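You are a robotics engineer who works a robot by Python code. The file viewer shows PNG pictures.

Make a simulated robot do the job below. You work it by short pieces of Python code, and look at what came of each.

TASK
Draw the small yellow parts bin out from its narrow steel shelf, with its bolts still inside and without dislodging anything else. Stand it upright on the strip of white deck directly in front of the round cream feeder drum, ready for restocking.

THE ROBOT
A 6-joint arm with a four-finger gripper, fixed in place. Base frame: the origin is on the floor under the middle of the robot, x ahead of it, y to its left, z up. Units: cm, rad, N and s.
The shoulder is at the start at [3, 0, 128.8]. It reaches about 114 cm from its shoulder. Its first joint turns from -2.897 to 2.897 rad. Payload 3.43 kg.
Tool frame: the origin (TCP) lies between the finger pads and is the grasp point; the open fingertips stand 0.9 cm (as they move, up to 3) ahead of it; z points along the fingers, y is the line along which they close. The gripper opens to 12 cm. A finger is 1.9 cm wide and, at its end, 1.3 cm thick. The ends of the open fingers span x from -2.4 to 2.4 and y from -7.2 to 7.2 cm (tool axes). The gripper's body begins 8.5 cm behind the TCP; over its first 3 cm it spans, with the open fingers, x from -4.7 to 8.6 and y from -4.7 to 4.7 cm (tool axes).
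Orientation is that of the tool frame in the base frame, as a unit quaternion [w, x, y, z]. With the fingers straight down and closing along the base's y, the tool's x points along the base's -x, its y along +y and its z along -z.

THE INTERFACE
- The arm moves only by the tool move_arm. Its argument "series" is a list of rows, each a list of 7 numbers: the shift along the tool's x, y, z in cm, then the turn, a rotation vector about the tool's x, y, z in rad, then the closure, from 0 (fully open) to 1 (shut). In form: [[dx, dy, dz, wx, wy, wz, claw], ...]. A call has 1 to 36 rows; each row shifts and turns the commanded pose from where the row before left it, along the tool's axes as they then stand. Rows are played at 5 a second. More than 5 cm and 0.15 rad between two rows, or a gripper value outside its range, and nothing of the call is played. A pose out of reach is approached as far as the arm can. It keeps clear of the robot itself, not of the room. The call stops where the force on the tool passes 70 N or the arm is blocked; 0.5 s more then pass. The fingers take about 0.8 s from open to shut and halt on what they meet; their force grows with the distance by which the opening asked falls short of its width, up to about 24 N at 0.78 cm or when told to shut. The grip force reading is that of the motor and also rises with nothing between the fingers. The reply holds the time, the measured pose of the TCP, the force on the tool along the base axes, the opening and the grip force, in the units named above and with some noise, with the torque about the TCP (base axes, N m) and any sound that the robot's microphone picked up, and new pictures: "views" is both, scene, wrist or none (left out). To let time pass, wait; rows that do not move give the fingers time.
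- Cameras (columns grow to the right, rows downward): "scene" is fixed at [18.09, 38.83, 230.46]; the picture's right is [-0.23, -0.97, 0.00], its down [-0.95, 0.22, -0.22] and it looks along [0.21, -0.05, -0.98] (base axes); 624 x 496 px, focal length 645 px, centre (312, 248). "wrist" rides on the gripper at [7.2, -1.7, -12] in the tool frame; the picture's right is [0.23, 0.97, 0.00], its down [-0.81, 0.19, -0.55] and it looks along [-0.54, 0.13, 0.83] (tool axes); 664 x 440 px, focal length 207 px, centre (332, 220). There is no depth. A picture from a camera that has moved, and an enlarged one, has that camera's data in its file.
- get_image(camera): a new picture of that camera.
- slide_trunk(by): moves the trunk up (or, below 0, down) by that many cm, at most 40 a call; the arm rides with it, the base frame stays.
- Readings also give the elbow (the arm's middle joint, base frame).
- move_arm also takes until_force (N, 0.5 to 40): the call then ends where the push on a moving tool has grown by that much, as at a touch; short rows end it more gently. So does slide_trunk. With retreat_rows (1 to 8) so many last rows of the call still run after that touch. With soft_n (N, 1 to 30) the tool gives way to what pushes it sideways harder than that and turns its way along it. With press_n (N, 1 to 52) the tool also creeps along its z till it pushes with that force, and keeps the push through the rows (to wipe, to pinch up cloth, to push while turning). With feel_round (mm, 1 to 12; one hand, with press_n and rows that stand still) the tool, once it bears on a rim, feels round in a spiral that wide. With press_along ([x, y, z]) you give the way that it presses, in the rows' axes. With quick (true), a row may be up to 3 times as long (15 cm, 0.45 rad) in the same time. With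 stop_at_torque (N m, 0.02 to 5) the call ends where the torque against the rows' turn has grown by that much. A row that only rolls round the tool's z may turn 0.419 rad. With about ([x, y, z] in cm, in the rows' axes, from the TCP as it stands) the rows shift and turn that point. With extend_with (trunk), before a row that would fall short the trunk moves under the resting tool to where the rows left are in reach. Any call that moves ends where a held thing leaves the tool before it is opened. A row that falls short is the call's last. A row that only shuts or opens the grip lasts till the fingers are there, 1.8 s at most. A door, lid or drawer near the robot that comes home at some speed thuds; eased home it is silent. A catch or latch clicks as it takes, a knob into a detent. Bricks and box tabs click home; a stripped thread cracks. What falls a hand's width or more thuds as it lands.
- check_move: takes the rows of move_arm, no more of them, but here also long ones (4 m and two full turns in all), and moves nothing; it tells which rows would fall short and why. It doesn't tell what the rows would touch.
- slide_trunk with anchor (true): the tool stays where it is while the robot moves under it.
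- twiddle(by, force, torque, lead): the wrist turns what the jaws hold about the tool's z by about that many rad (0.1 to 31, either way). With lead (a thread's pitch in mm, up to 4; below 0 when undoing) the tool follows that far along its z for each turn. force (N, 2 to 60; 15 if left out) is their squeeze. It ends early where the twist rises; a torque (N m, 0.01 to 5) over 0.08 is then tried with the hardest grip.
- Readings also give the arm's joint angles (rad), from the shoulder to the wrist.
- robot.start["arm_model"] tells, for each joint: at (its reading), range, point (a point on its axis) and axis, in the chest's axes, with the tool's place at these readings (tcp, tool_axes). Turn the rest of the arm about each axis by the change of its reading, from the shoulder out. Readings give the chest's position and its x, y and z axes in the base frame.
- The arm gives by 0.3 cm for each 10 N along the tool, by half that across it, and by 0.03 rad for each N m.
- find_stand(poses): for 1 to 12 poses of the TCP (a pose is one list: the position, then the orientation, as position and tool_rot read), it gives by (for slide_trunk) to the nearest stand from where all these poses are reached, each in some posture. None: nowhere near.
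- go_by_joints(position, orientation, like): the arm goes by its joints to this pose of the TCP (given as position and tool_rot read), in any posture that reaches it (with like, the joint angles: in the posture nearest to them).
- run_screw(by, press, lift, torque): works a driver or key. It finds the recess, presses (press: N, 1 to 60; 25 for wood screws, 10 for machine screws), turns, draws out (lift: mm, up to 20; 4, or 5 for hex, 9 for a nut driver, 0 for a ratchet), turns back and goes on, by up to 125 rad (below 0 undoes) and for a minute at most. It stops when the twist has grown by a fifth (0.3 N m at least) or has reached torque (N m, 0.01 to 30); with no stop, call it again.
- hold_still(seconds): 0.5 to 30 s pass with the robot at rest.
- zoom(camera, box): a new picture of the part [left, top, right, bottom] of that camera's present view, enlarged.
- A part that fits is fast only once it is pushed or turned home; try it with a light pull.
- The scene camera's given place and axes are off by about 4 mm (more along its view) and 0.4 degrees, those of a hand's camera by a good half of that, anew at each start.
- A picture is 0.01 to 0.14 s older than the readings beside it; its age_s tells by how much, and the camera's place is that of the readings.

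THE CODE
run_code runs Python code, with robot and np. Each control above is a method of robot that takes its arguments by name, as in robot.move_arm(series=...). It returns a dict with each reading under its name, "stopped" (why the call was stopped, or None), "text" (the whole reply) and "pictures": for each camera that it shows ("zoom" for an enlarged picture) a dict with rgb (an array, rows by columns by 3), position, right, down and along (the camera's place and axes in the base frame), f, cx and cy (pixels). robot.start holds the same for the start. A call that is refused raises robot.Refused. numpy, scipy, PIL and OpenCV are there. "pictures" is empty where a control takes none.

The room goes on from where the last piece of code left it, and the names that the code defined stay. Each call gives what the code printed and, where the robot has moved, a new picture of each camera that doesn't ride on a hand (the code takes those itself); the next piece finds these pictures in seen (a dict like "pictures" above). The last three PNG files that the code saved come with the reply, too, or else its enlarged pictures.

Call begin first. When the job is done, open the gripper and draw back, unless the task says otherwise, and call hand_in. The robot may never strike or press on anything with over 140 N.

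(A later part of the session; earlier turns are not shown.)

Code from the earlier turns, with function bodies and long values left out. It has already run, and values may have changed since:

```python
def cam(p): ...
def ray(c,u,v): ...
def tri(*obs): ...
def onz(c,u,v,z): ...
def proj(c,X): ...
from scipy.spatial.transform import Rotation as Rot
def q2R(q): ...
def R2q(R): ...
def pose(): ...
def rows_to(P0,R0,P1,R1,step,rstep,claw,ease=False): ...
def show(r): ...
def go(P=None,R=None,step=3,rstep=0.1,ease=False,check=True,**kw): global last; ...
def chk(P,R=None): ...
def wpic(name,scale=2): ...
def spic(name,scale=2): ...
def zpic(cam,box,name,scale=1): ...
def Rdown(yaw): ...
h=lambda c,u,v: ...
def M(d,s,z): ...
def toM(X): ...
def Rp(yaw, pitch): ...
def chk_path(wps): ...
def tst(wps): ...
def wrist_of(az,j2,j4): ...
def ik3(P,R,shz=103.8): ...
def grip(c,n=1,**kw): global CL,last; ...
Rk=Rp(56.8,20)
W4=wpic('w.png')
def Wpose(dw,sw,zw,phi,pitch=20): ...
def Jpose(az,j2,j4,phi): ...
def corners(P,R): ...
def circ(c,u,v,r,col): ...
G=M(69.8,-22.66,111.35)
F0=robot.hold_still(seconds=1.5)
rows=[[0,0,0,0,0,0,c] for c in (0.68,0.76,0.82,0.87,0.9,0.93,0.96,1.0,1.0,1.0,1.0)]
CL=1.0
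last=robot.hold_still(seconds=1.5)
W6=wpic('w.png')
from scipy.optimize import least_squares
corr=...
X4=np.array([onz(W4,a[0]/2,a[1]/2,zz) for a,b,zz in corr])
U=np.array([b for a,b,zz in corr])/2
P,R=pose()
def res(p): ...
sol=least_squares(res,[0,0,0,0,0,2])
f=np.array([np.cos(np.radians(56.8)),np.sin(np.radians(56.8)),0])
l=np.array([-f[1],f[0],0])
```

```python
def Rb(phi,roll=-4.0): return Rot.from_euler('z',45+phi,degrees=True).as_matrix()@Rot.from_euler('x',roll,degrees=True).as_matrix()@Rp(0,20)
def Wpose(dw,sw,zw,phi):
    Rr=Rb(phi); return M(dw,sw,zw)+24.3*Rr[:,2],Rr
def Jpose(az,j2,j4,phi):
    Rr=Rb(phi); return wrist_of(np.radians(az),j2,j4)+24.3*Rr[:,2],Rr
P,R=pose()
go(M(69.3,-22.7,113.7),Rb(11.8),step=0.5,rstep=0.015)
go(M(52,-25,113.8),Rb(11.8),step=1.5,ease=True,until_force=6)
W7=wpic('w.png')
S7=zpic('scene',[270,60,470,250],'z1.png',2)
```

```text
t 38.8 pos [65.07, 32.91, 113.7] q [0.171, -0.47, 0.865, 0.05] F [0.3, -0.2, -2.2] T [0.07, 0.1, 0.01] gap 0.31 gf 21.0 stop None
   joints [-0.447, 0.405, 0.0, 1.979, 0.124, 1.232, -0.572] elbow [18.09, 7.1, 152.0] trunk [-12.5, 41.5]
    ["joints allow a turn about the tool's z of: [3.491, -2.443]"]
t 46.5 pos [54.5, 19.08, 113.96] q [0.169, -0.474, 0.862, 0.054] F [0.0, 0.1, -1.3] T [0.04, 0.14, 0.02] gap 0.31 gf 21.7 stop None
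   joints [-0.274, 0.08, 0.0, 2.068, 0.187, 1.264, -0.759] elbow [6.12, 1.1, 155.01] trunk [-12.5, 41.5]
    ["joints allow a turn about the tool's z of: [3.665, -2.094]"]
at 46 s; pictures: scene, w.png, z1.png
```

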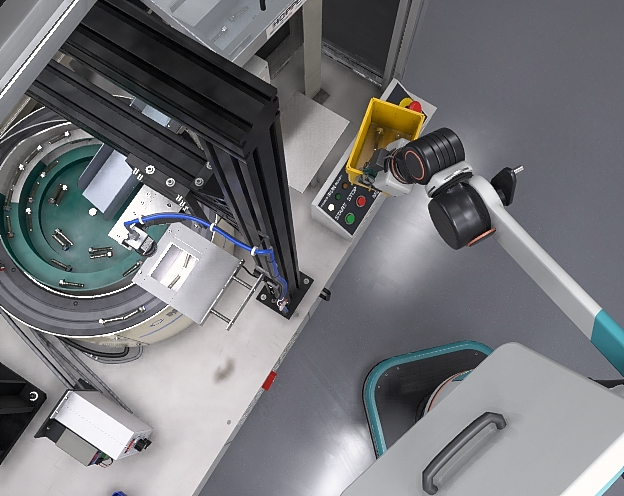

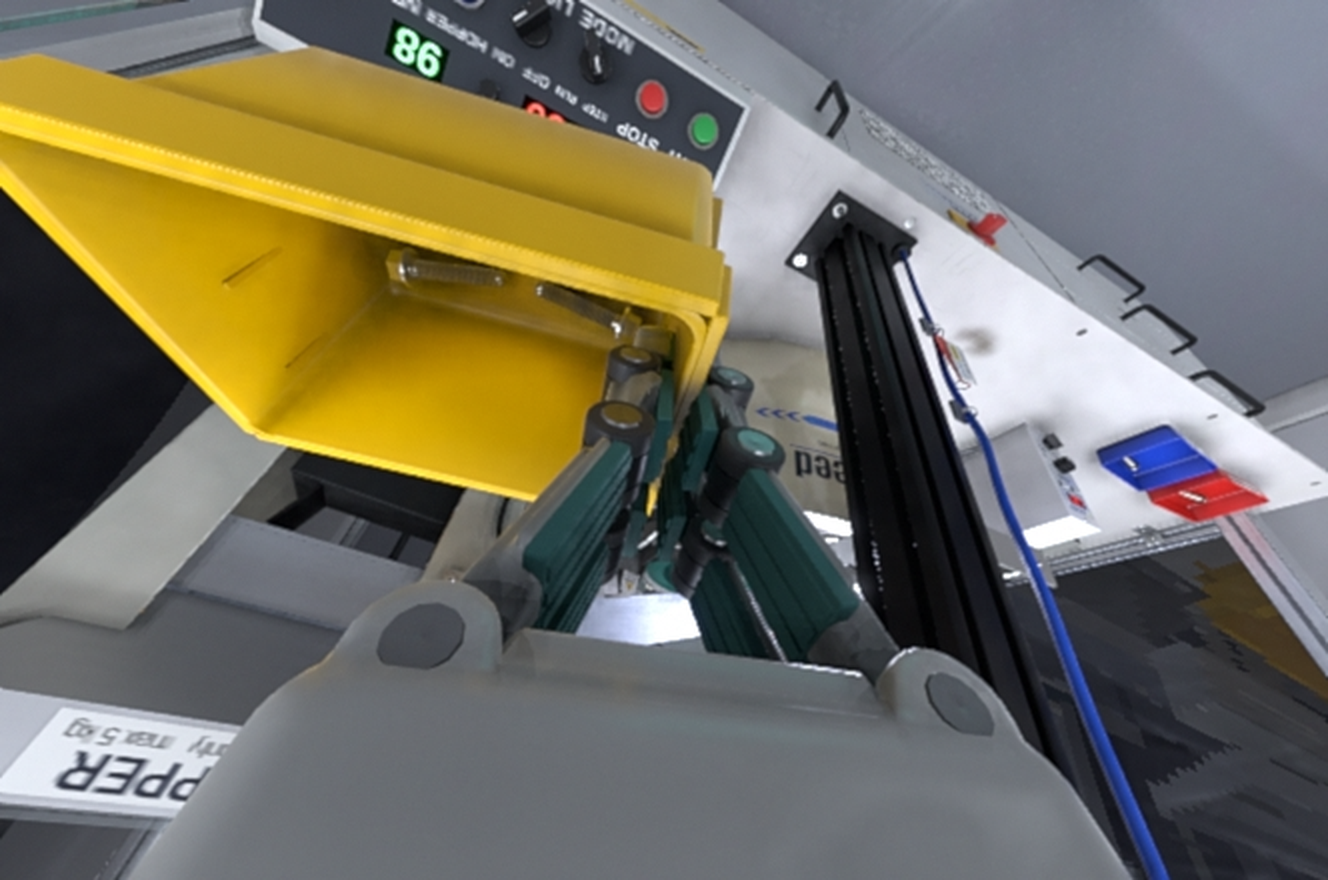

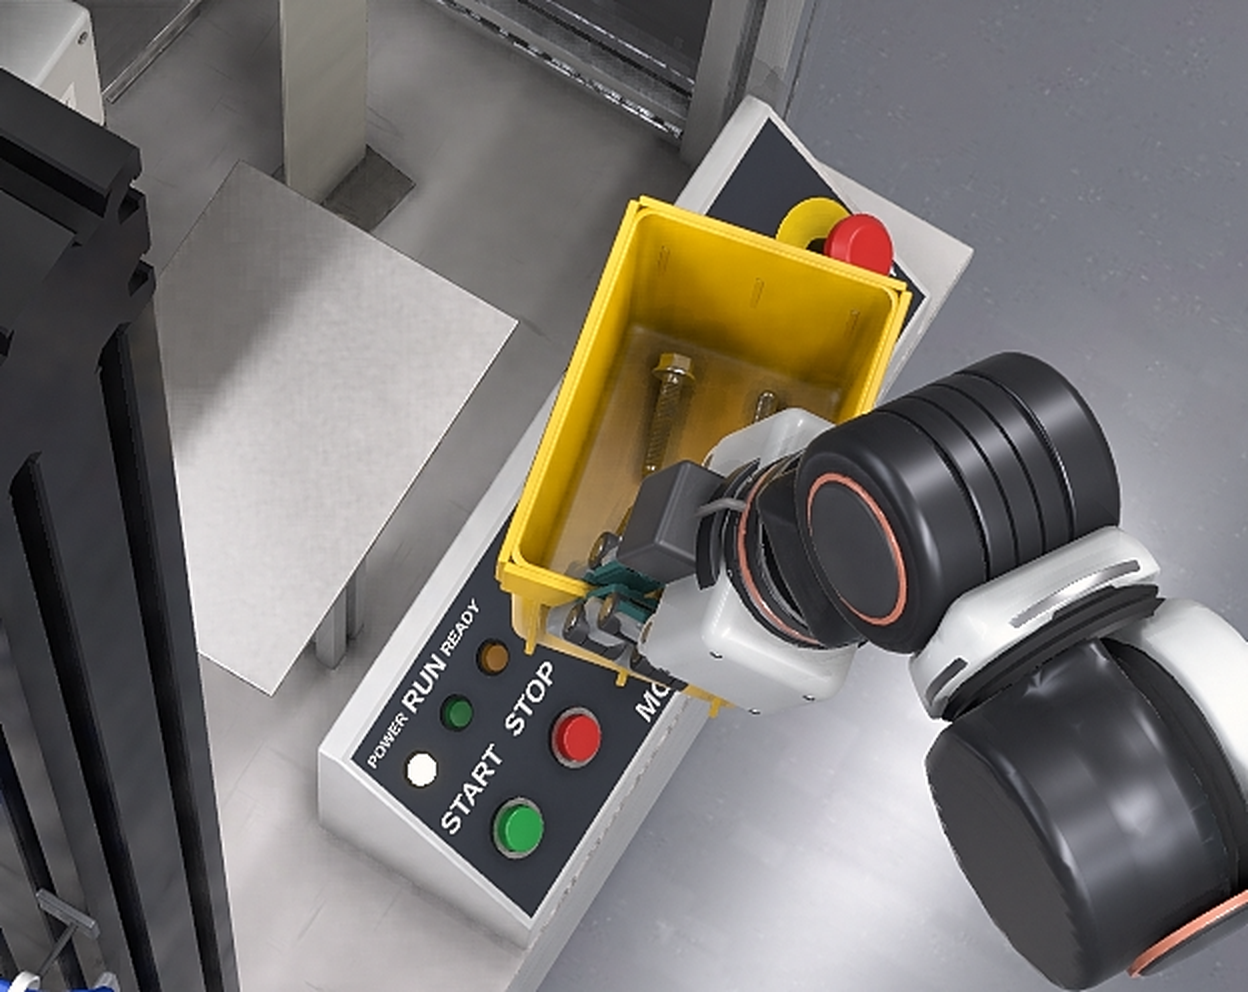

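```python
route=[Wpose(41,-26,130,-30),Wpose(42,-24,121,-65),Jpose(20,0.62,2.84,-80),Jpose(33,0.59,2.87,-80),Jpose(45,0.575,2.88,-80),Jpose(55,0.61,2.88,-80),Jpose(66,0.67,2.87,-80),Jpose(78,0.77,2.85,-75),Jpose(78,0.78,2.85,-35),Jpose(78,0.78,2.85,0),(M(62,23.5,81),Rb(0)),(M(62,22,77),Rb(0))]
for Pp,Rr in route:
    c=corners(Pp,Rp(np.degrees(np.arctan2(-Rr[1,0],-Rr[0,0])),20)); print(toM(Pp),'wrist',toM(Pp-24.3*Rr[:,2]),ik3(Pp,Rr,113.8),'bin d',c[:,0].min(),c[:,0].max(),'s',c[:,1].min(),c[:,1].max())
P0,R0=pose(); rows=[]
for Pp,Rr in route:
    rows+=rows_to(P0,R0,Pp,Rr,7,0.35,CL); P0,R0=Pp,Rr
t=robot.check_move(series=rows)['text']; print(len(rows),t)
if t.startswith('every'):
    for Pp,Rr in route[:3]:
        go(Pp,Rr,step=1.5,rstep=0.07,ease=True)
        if last['stopped']: break
W8=wpic('w.png')
```

```text
[ 47.4  -31.53 107.22] wrist [ 41. -26. 130.] (13.4, 0.15, 2.28) bin d 35.35 52.29 s -47.56 -28.69
[ 44.07 -32.21  98.22] wrist [ 42. -24. 121.] (16.2, 0.35, 2.55) bin d 27.97 46.74 s -43.86 -27.24
[ 43.3  -29.84  88.21] wrist [ 43.43 -21.38 110.99] (20.0, 0.62, 2.84) bin d 27.24 44.67 s -38.18 -24.49
[ 44.49 -19.62  88.6 ] wrist [ 44.62 -11.15 111.37] (33.0, 0.59, 2.87) bin d 28.42 45.86 s -27.95 -14.26
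[ 44.55 -10.58  88.84] wrist [ 44.68  -2.12 111.62] (45.0, 0.57, 2.88) bin d 28.48 45.92 s -18.91 -5.23
[45.09 -2.98 88.02] wrist [ 45.22   5.48 110.8 ] (55.0, 0.61, 2.88) bin d 29.03 46.46 s -11.31 2.37
[45.07  5.95 86.64] wrist [ 45.19  14.41 109.41] (66.0, 0.67, 2.87) bin d 29.0 46.43 s -2.38 11.3
[44.67 16.67 84.11] wrist [ 44.05  25.11 106.89] (78.0, 0.77, 2.85) bin d 28.46 46.48 s 7.16 21.93
[50.2  19.2  83.82] wrist [ 44.3   25.27 106.59] (78.0, 0.78, 2.85) bin d 37.24 54.86 s 3.46 22.43
[52.61 23.68 83.82] wrist [ 44.3   25.27 106.59] (78.0, 0.78, 2.85) bin d 47.21 58.4 s 8.25 24.12
[62.  23.5 81. ] wrist [ 53.69  25.09 103.78] (72.8, 0.92, 2.73) bin d 56.59 67.79 s 8.07 23.94
[62. 22. 77.] wrist [53.69 23.59 99.78] (71.5, 1.01, 2.81) bin d 56.59 67.79 s 6.57 22.44
24 every row is in reach
t 50.5 pos [55.71, 11.09, 106.98] q [0.176, -0.139, 0.974, -0.014] F [-0.7, 0.8, -1.7] T [0.09, 0.03, 0.0] gap 0.31 gf 20.8 stop None
   joints [-0.232, 0.143, 0.0, 2.274, -0.063, 1.216, -0.038] elbow [8.96, 1.36, 154.62] trunk [-12.5, 41.5]
    ["joints allow a turn about the tool's z of: [2.967, -2.967]"]
t 53.7 pos [53.79, 8.25, 98.13] q [0.164, 0.167, 0.97, -0.061] F [0.3, -0.4, -2.0] T [0.14, -0.05, -0.03] gap 0.31 gf 21.2 stop None
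   joints [-0.281, 0.332, 0.0, 2.546, -0.26, 1.326, 0.654] elbow [15.82, 3.7, 152.88] trunk [-12.5, 41.5]
    ["joints allow a turn about the tool's z of: [2.269, -3.665]"]
t 56.4 pos [51.97, 9.63, 88.38] q [0.157, 0.29, 0.94, -0.087] F [-0.6, 0.1, -2.6] T [0.11, -0.09, -0.01] gap 0.31 gf 21.3 stop None
   joints [-0.353, 0.609, 0.0, 2.833, -0.332, 1.424, 0.976] elbow [25.36, 8.36, 147.78] trunk [-12.5, 41.5]
    ["joints allow a turn about the tool's z of: [1.92, -3.84]"]
at 56 s; pictures: scene, w.png
```

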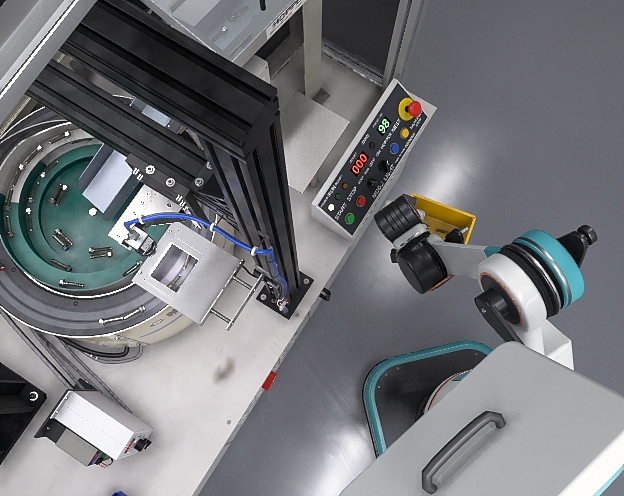

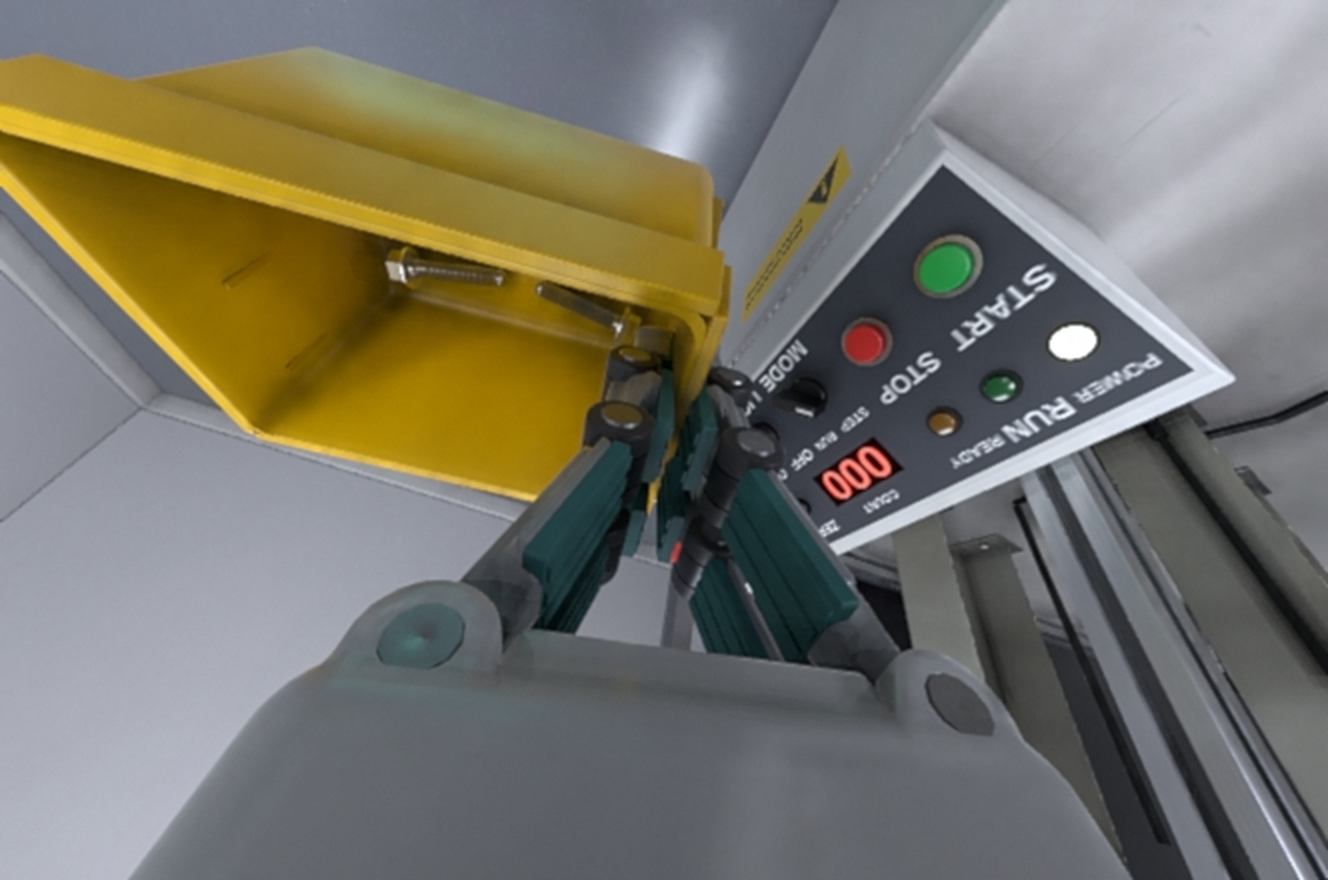

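```python
for Pp,Rr in route[3:5]:
    go(Pp,Rr,step=1.0,rstep=0.05,until_force=6)
    if last['stopped']: break
W9=wpic('w.png')
S9=zpic('scene',[230,190,470,380],'z1.png',2)
```

```text
t 61.0 pos [45.15, 17.64, 88.49] q [0.153, 0.289, 0.941, -0.085] F [0.4, -0.9, -1.3] T [0.09, -0.08, 0.0] gap 0.31 gf 20.6 stop None
   joints [-0.576, 0.579, 0.0, 2.871, -0.347, 1.503, 1.187] elbow [22.04, 12.24, 148.44] trunk [-12.5, 41.5]
    ["joints allow a turn about the tool's z of: [1.745, -4.189]"]
t 64.9 pos [38.9, 23.92, 89.05] q [0.155, 0.29, 0.94, -0.085] F [-0.3, -0.1, -1.3] T [0.11, -0.05, 0.01] gap 0.31 gf 20.8 stop None
   joints [-0.782, 0.557, 0.0, 2.871, -0.354, 1.571, 1.382] elbow [18.68, 15.57, 148.89] trunk [-12.5, 41.5]
    ["joints allow a turn about the tool's z of: [1.571, -4.363]"]
at 65 s; pictures: scene, w.png, z1.png
```

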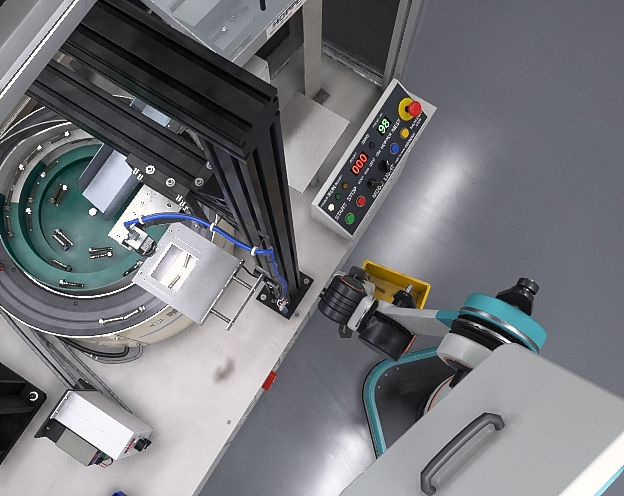

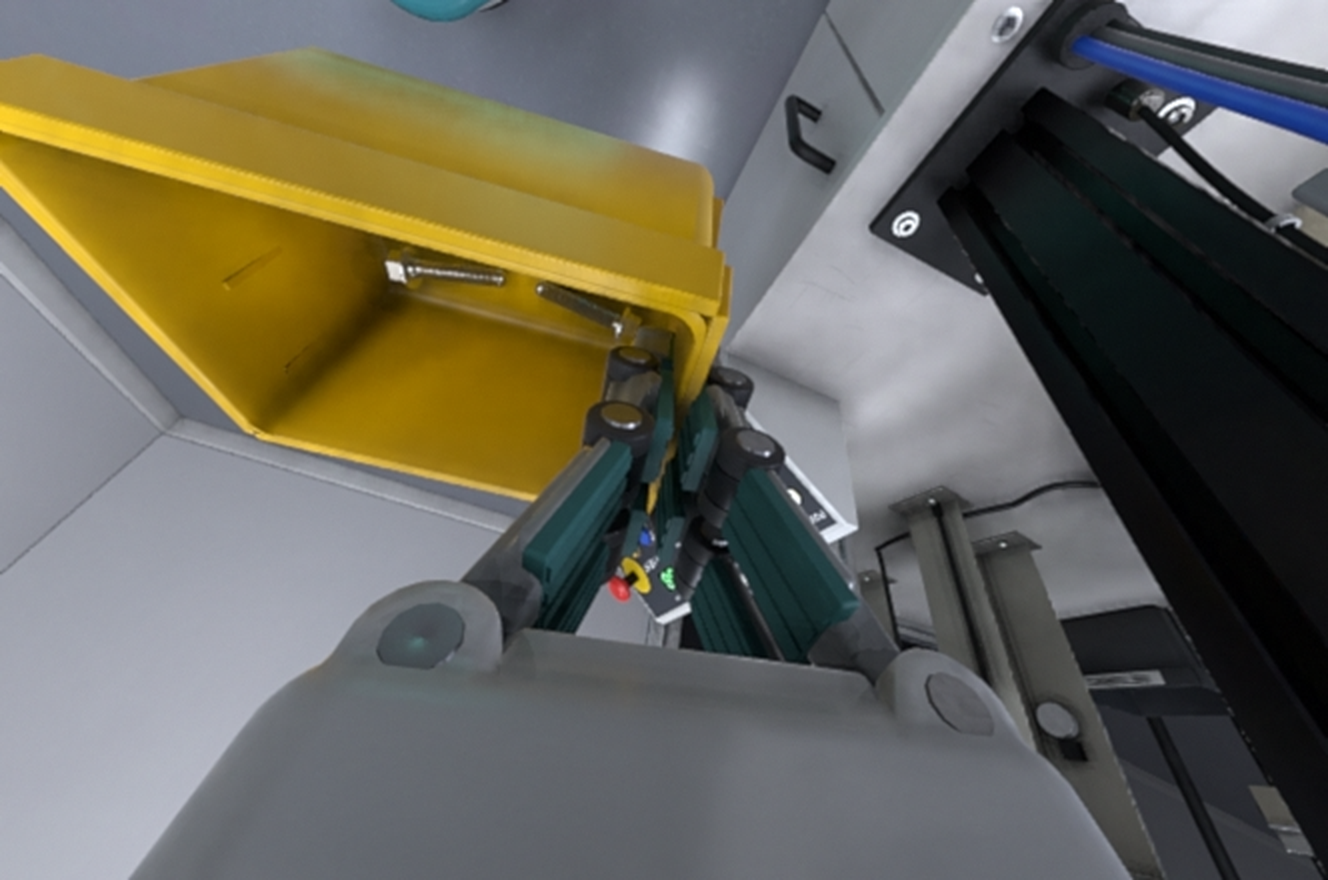

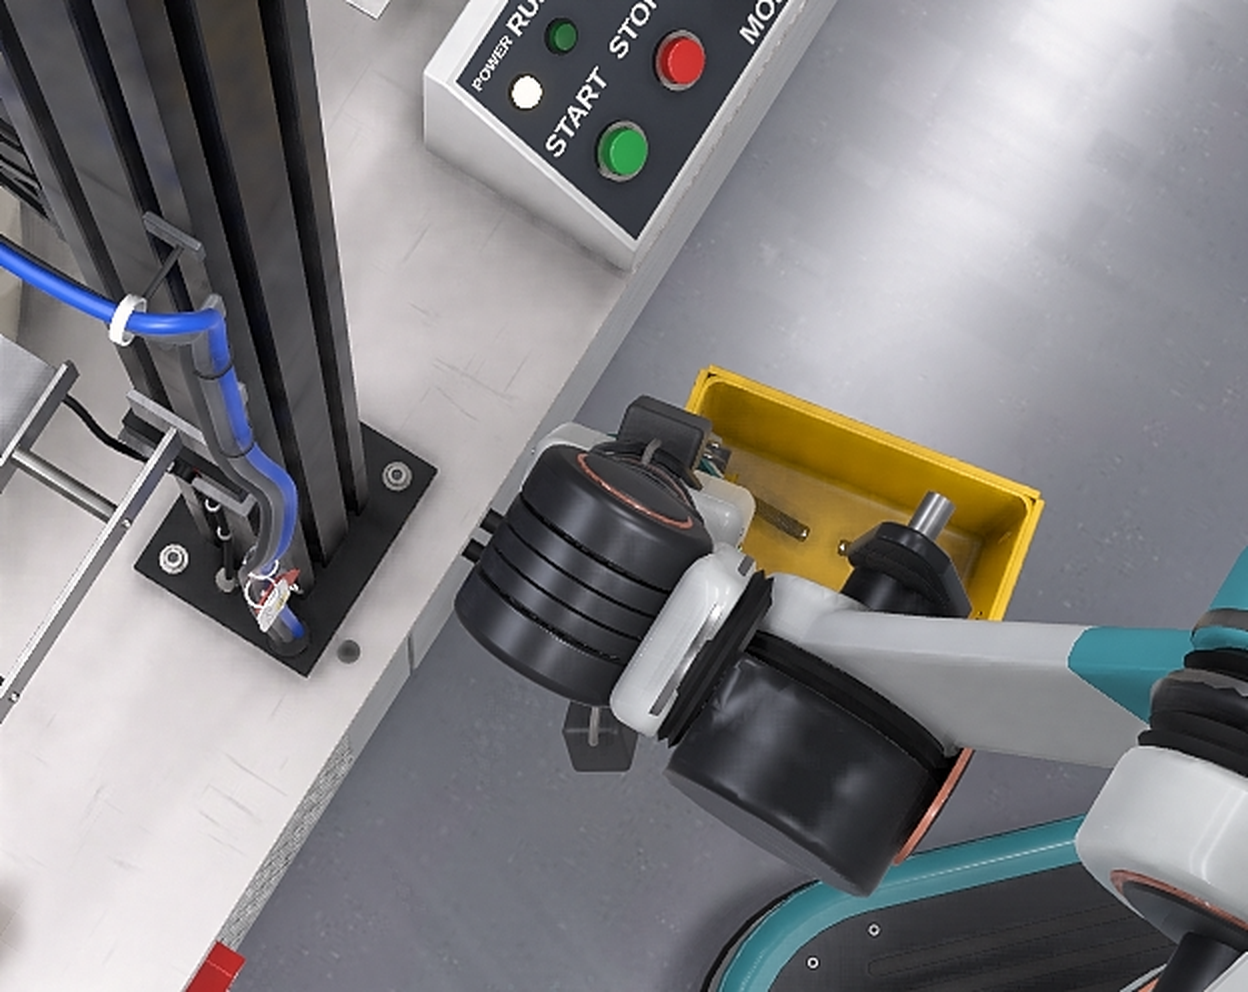

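```python
for Pp,Rr in route[5:8]:
    go(Pp,Rr,step=1.0,rstep=0.05,until_force=6)
    if last['stopped']: break
W10=wpic('w.png')
S10=zpic('scene',[130,250,400,496],'z1.png',2)
```

```text
t 68.3 pos [34.29, 30.04, 88.03] q [0.155, 0.29, 0.94, -0.085] F [0.3, -0.2, -2.1] T [0.09, -0.05, 0.01] gap 0.31 gf 20.6 stop None
   joints [-0.955, 0.602, 0.0, 2.875, -0.349, 1.63, 1.545] elbow [16.43, 19.34, 148.04] trunk [-12.5, 41.5]
    ["joints allow a turn about the tool's z of: [1.396, -4.538]"]
t 72.3 pos [27.78, 35.94, 86.47] q [0.155, 0.29, 0.94, -0.085] F [-0.8, 0.0, -2.3] T [0.11, -0.09, 0.01] gap 0.31 gf 20.8 stop None
   joints [-1.148, 0.66, 0.0, 2.875, -0.332, 1.695, 1.728] elbow [13.57, 23.4, 146.83] trunk [-12.5, 41.5]
    ["joints allow a turn about the tool's z of: [1.222, -4.712]"]
t 77.2 pos [19.54, 43.41, 83.97] q [0.162, 0.252, 0.951, -0.079] F [0.4, 1.1, -2.2] T [0.15, -0.11, 0.01] gap 0.31 gf 21.1 stop None
   joints [-1.368, 0.764, 0.0, 2.85, -0.318, 1.744, 1.861] elbow [8.79, 27.95, 144.12] trunk [-12.5, 41.5]
    ["joints allow a turn about the tool's z of: [1.047, -4.712]"]
at 77 s; pictures: scene, w.png, z1.png
```

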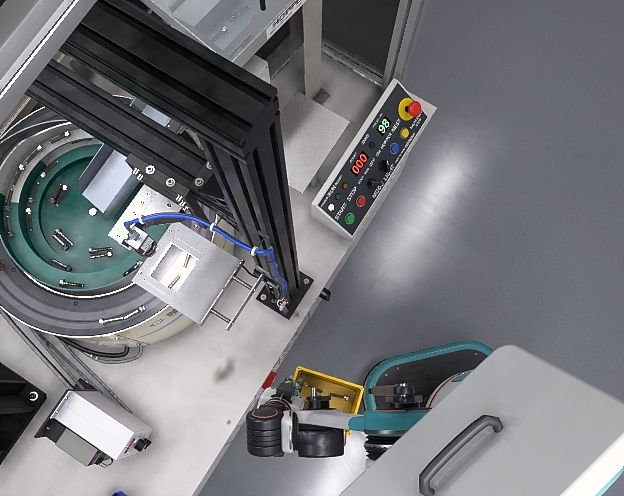

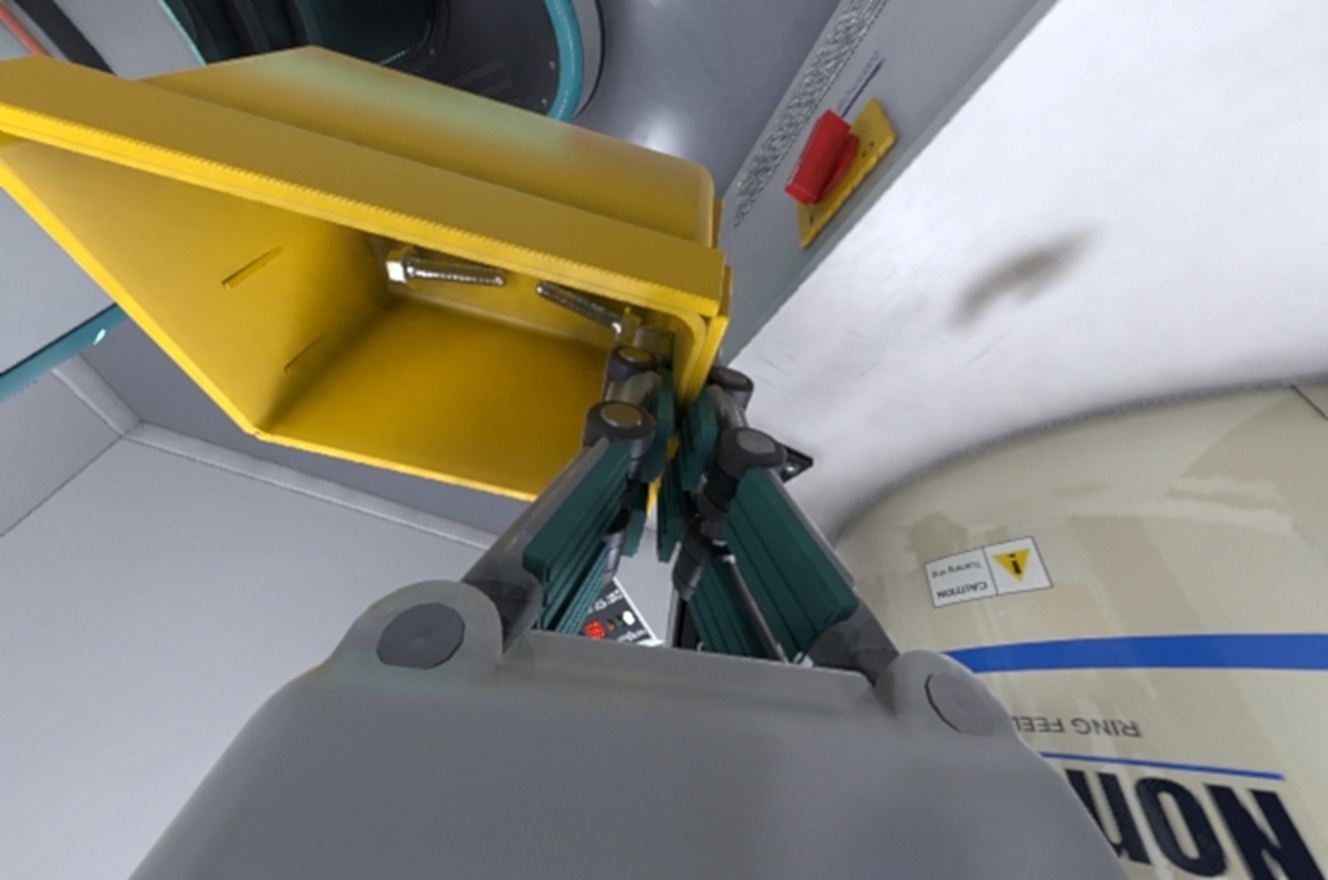

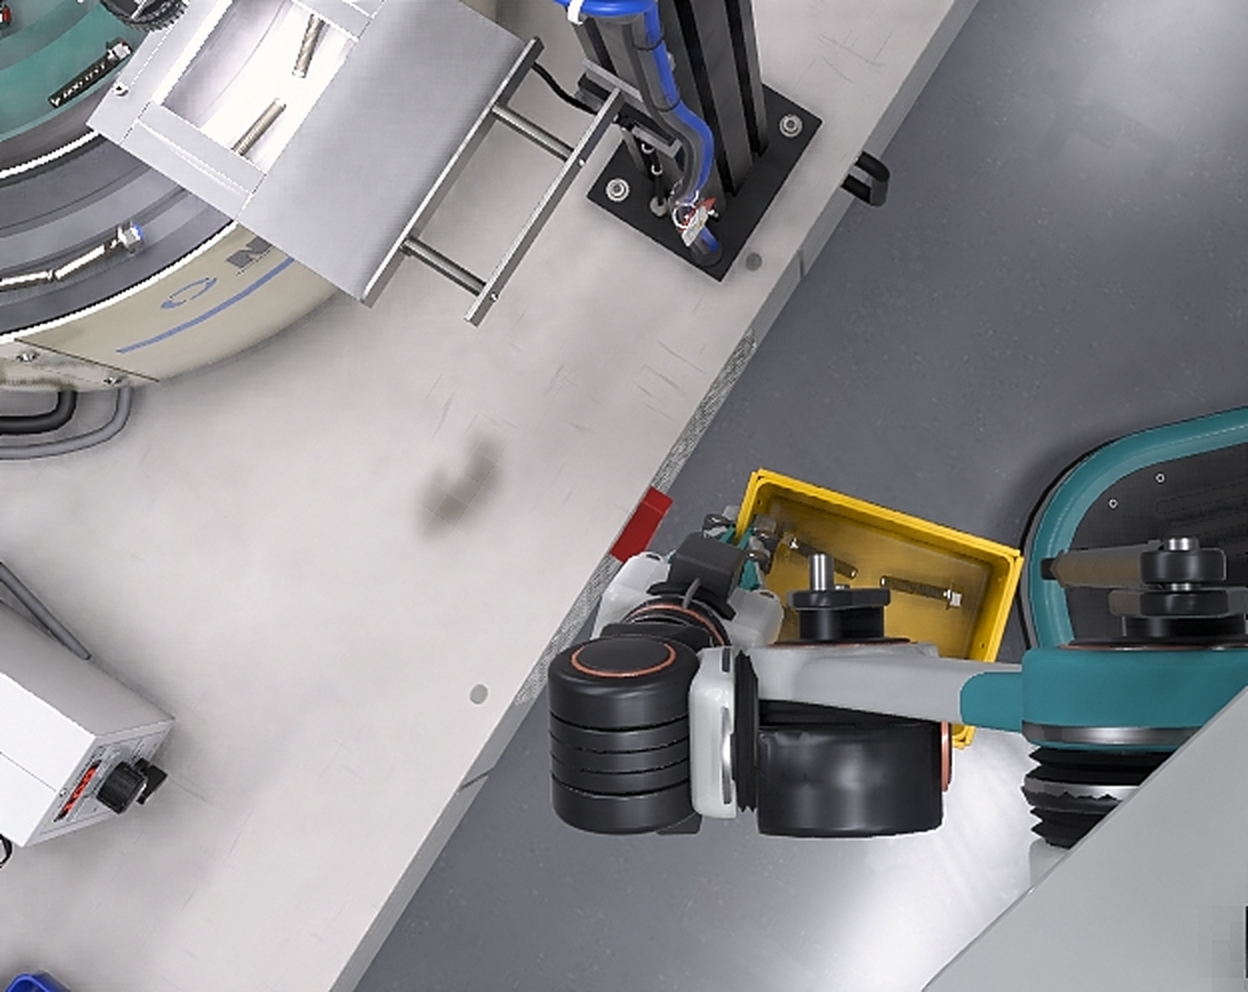

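```python
route2=[Wpose(44.2,27.5,106.3,-60),Wpose(44.2,27.5,106.3,-30),Wpose(44.5,27.5,106.0,0),(M(62,23.5,80.5),Rb(0)),(M(62,22,78.5),Rb(0)),(M(62,22,76.5),Rb(0))]
P0,R0=pose(); rows=[]
for Pp,Rr in route2:
    print(toM(Pp),ik3(Pp,Rr,113.8))
    rows+=rows_to(P0,R0,Pp,Rr,3,0.15,CL); P0,R0=Pp,Rr
t=robot.check_move(series=rows)['text']; print(len(rows),t)
if t.startswith('every'):
    for Pp,Rr in route2[:3]:
        go(Pp,Rr,step=1.0,rstep=0.05,until_force=6)
        if last['stopped']: break
W11=wpic('w.png')
S11=zpic('scene',[130,250,400,496],'z1.png',2)
```

```text
[46.98 19.51 83.52] (80.1, 0.8, 2.83)
[50.6  21.97 83.52] (80.1, 0.8, 2.83)
[52.81 25.91 83.22] (80.0, 0.81, 2.83)
[62.  23.5 80.5] (72.8, 0.93, 2.74)
[62.  22.  78.5] (71.5, 0.97, 2.79)
[62.  22.  76.5] (71.5, 1.02, 2.82)
16 every row is in reach
t 79.1 pos [19.64, 46.93, 83.56] q [0.168, 0.121, 0.977, -0.057] F [-1.3, -0.2, -1.8] T [0.16, -0.04, 0.0] gap 0.31 gf 21.5 stop None
   joints [-1.395, 0.785, 0.0, 2.833, -0.342, 1.662, 1.627] elbow [8.33, 29.08, 143.24] trunk [-12.5, 41.5]
    ["joints allow a turn about the tool's z of: [1.396, -4.538]"]
t 81.7 pos [20.16, 51.53, 83.54] q [0.175, -0.134, 0.975, -0.008] F [0.5, -0.9, -1.7] T [0.13, 0.04, 0.01] gap 0.31 gf 20.9 stop None
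   joints [-1.396, 0.784, 0.0, 2.831, -0.34, 1.478, 1.141] elbow [7.75, 28.82, 143.45] trunk [-12.5, 41.5]
    ["joints allow a turn about the tool's z of: [1.745, -4.014]"]
t 84.3 pos [18.9, 55.52, 83.34] q [0.175, -0.381, 0.907, 0.033] F [0.2, -0.5, -2.2] T [0.08, 0.08, -0.02] gap 0.31 gf 21.1 stop None
   joints [-1.398, 0.792, 0.0, 2.834, -0.265, 1.325, 0.635] elbow [8.11, 29.3, 142.87] trunk [-12.5, 41.5]
    ["joints allow a turn about the tool's z of: [2.269, -3.491]"]
at 84 s; pictures: scene, w.png, z1.png
```

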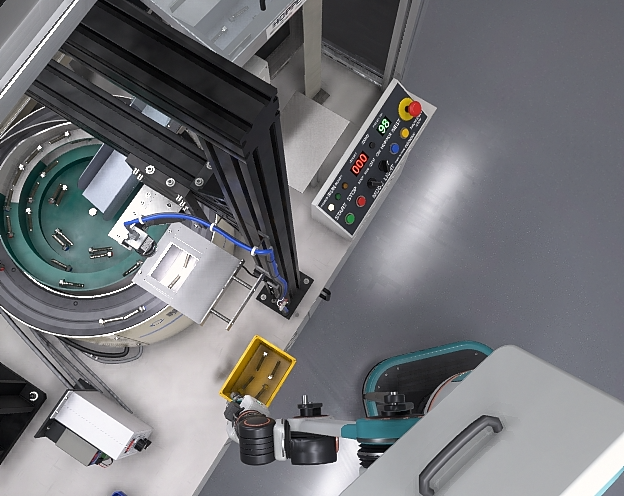

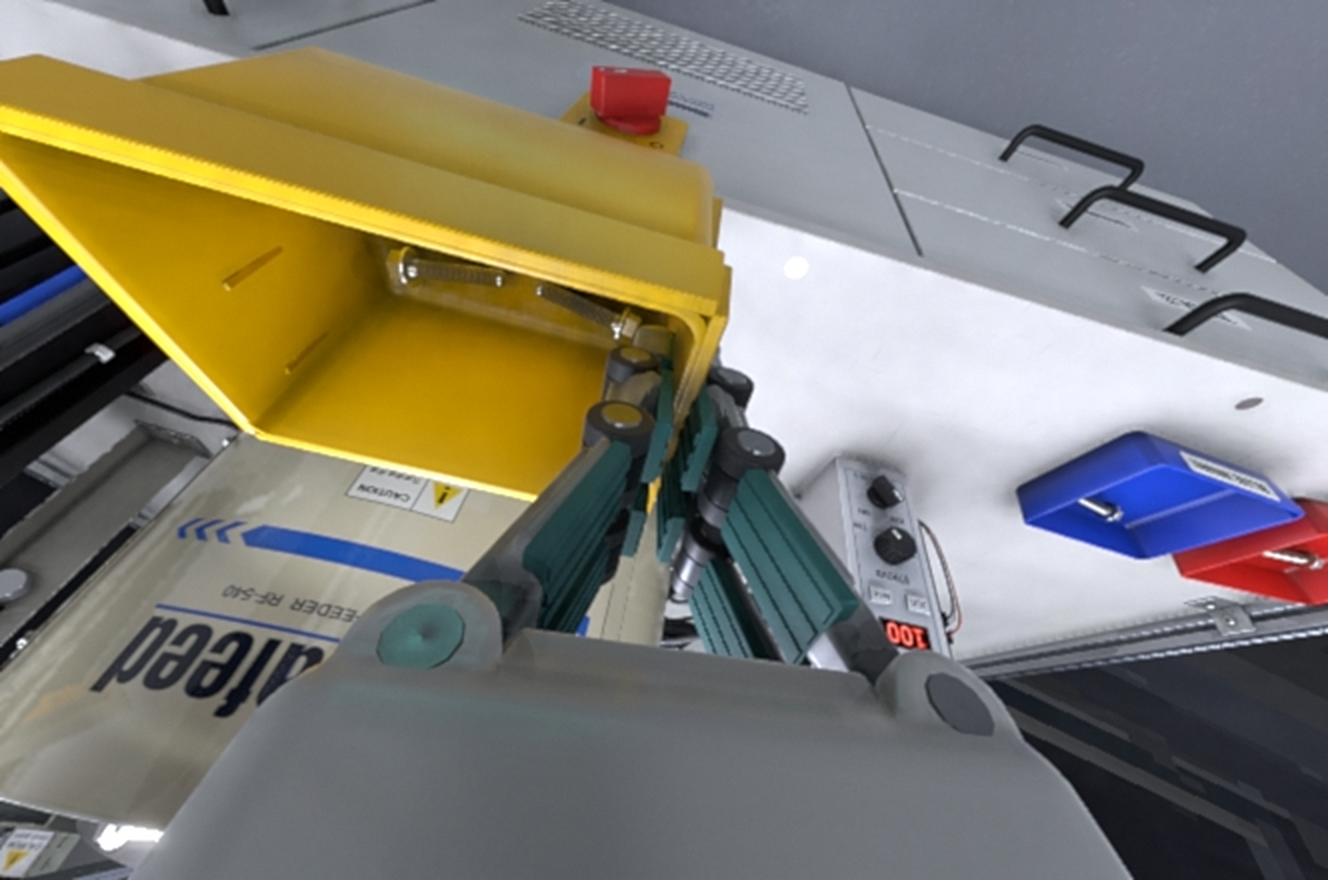

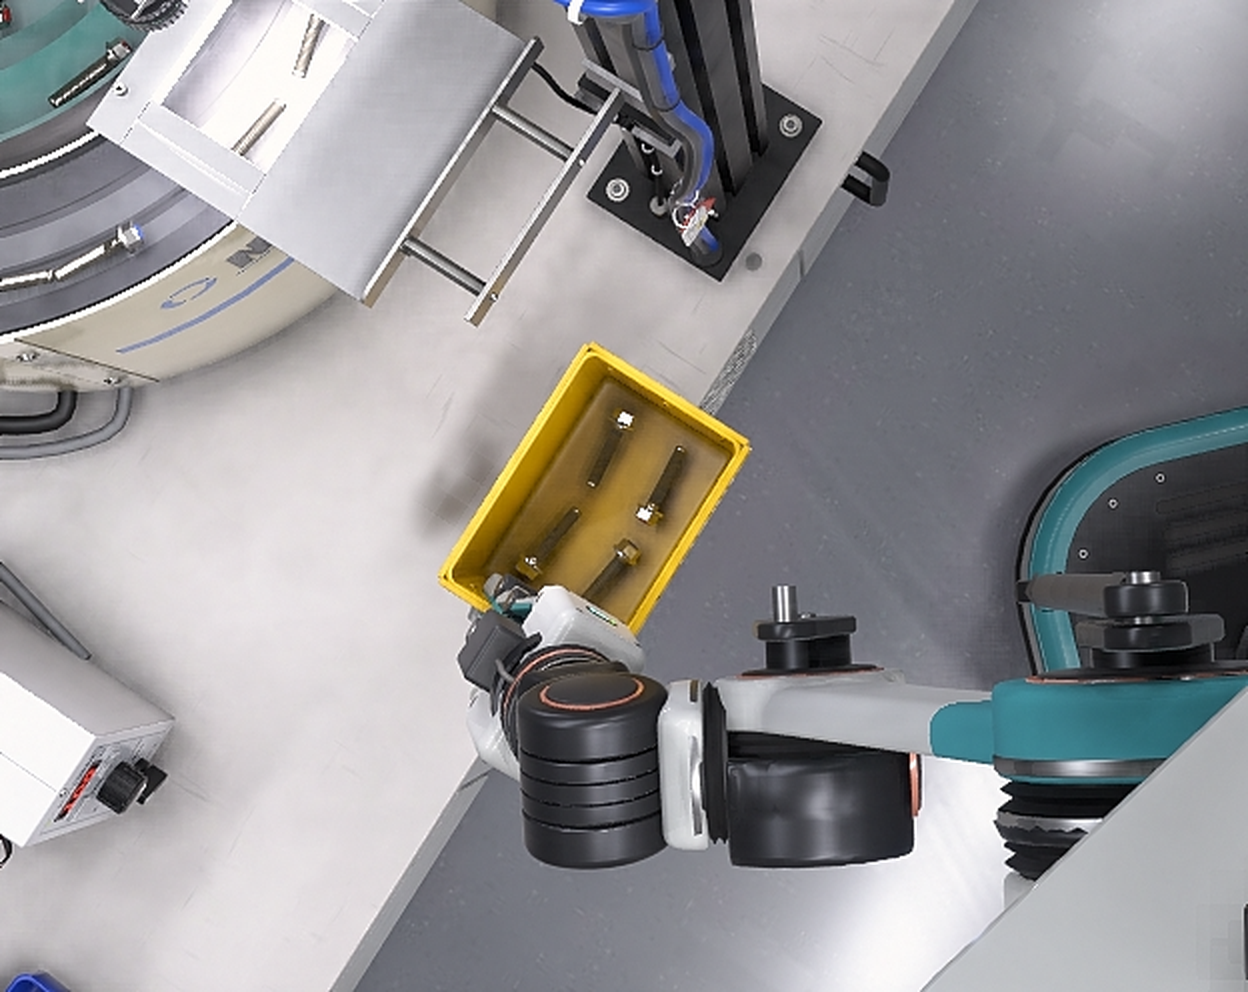

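```python
go(M(60,23.5,80.5),Rb(0),step=1.0,until_force=5)
if not last['stopped']: go(M(62.3,21.2,79.5),Rb(0),step=0.6,until_force=5)
W12=wpic('w.png')
S12=zpic('scene',[130,250,400,496],'z1.png',2)
print(toM(pose()[0]))
```

```text
t 88.0 pos [26.26, 59.14, 80.36] q [0.172, -0.385, 0.906, 0.035] F [0.1, -0.7, -2.9] T [0.06, 0.13, 0.01] gap 0.31 gf 21.1 stop None
   joints [-1.281, 0.908, 0.0, 2.78, -0.227, 1.295, 0.51] elbow [12.4, 31.49, 139.43] trunk [-12.5, 41.5]
    ["joints allow a turn about the tool's z of: [2.443, -3.491]"]
t 89.6 pos [28.87, 59.13, 79.62] q [0.174, -0.381, 0.907, 0.033] F [0.2, -0.1, -1.9] T [0.09, 0.14, 0.03] gap 0.31 gf 20.7 stop None
   joints [-1.239, 0.93, 0.0, 2.777, -0.222, 1.285, 0.475] elbow [14.08, 31.64, 138.65] trunk [-12.5, 41.5]
    ["joints allow a turn about the tool's z of: [2.443, -3.491]"]
[62.23 21.4  79.62]
at 90 s; pictures: scene, w.png, z1.png
```

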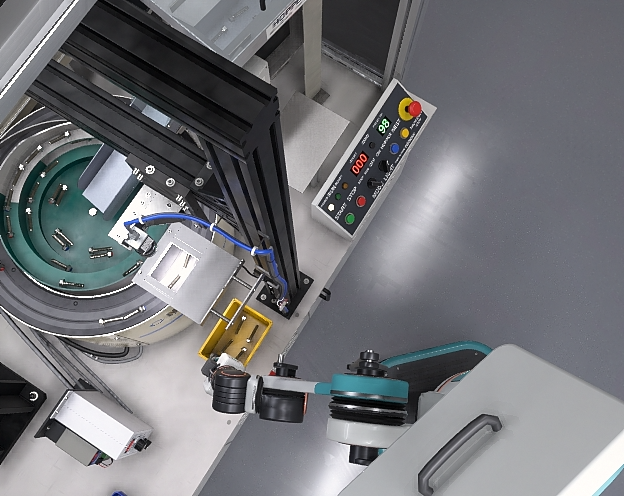

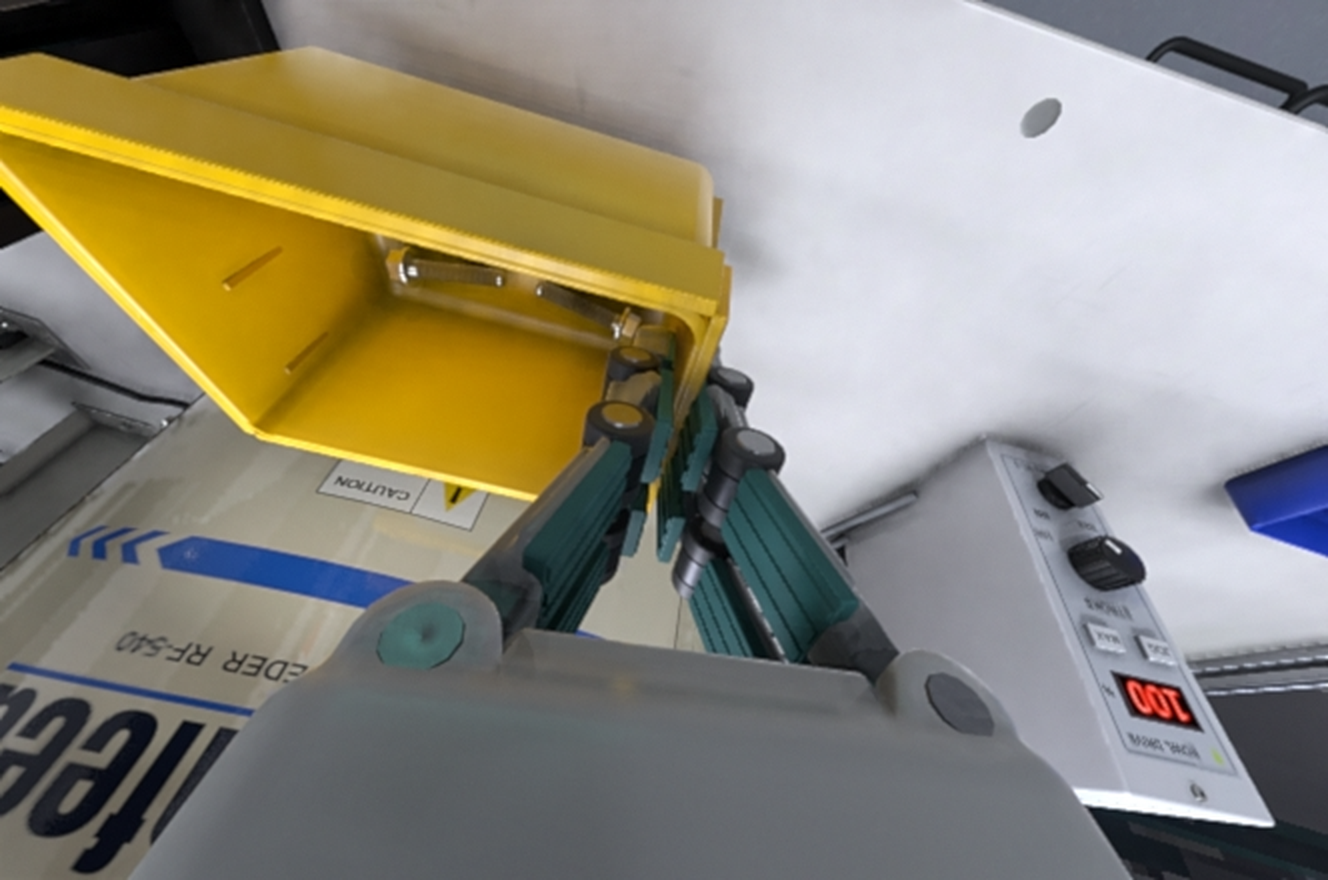

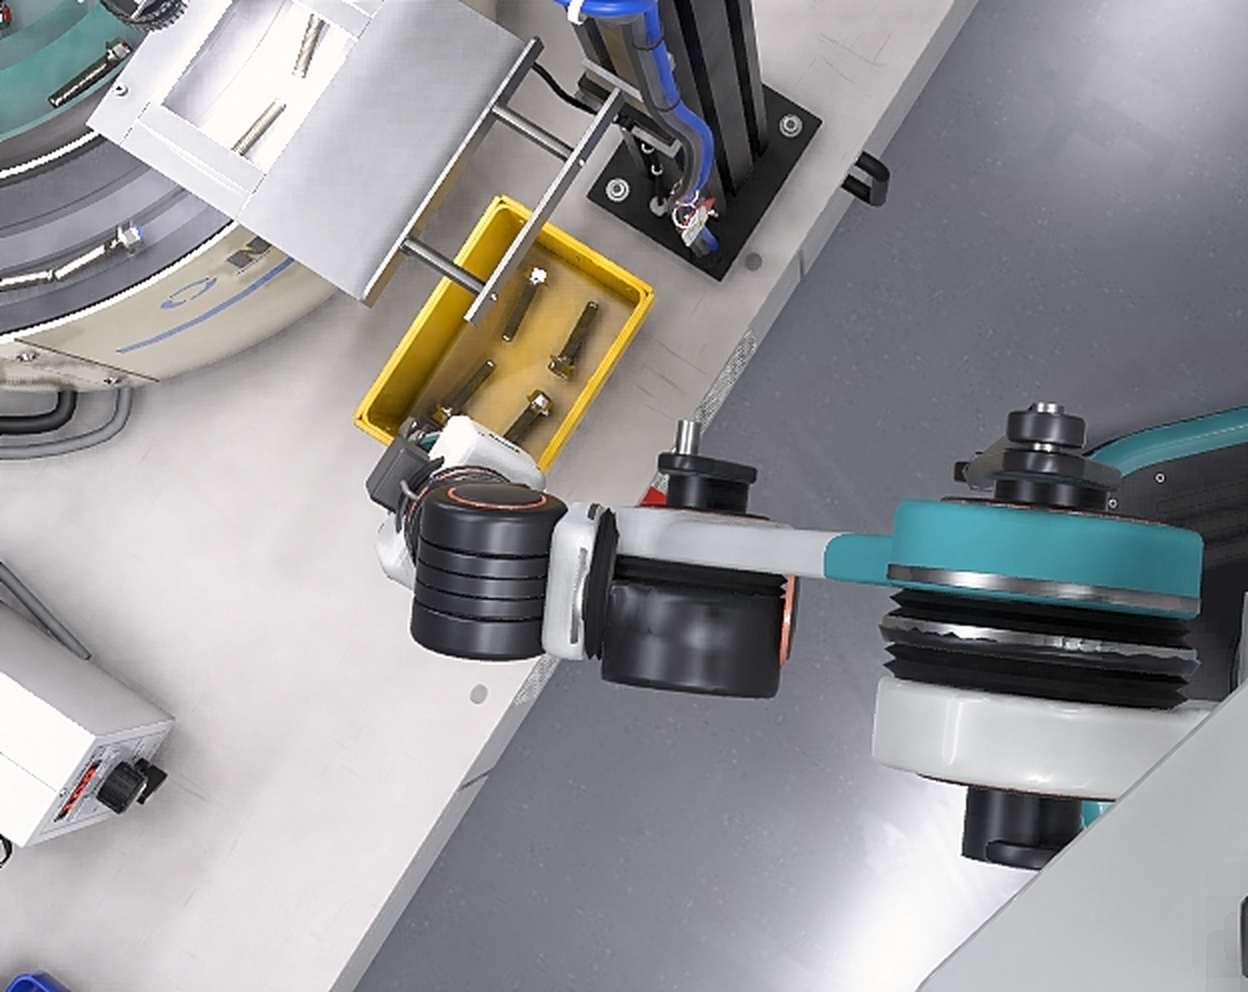

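```python
P,R=pose()
go(P+[0,0,-1.0],None,step=0.3,until_force=3)
if not last['stopped']:
    P,R=pose(); go(P+[0,0,-1.8],None,step=0.1,until_force=2.5)
last=robot.hold_still(seconds=1.5); show(last); print(toM(pose()[0]))
W13=wpic('w.png')
```

```text
t 90.7 pos [28.84, 58.94, 78.56] q [0.174, -0.381, 0.907, 0.033] F [0.1, 0.0, -2.0] T [0.08, 0.09, -0.01] gap 0.31 gf 21.2 stop None
   joints [-1.239, 0.953, 0.0, 2.794, -0.223, 1.285, 0.476] elbow [14.05, 31.82, 137.77] trunk [-12.5, 41.5]
    ["joints allow a turn about the tool's z of: [2.443, -3.491]"]
t 94.5 pos [28.76, 59.1, 76.86] q [0.174, -0.381, 0.907, 0.033] F [0.8, -0.3, -1.6] T [0.1, 0.13, -0.02] gap 0.31 gf 20.8 stop None
   joints [-1.241, 0.997, 0.0, 2.819, -0.223, 1.285, 0.478] elbow [14.48, 32.86, 136.38] trunk [-12.5, 41.5]
    ["joints allow a turn about the tool's z of: [2.443, -3.491]"]
t 96.0 pos [28.76, 59.09, 76.88] q [0.174, -0.381, 0.907, 0.033] F [1.0, -0.5, -1.5] T [0.06, 0.07, 0.0] gap 0.31 gf 21.4 stop None
   joints [-1.241, 0.995, 0.0, 2.819, -0.223, 1.285, 0.478] elbow [14.48, 32.86, 136.38] trunk [-12.5, 41.5]
    ['mean force: [0.15, 0.14, -1.75]']
[62.12 21.45 76.88]
at 96 s; pictures: scene, w.png
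```

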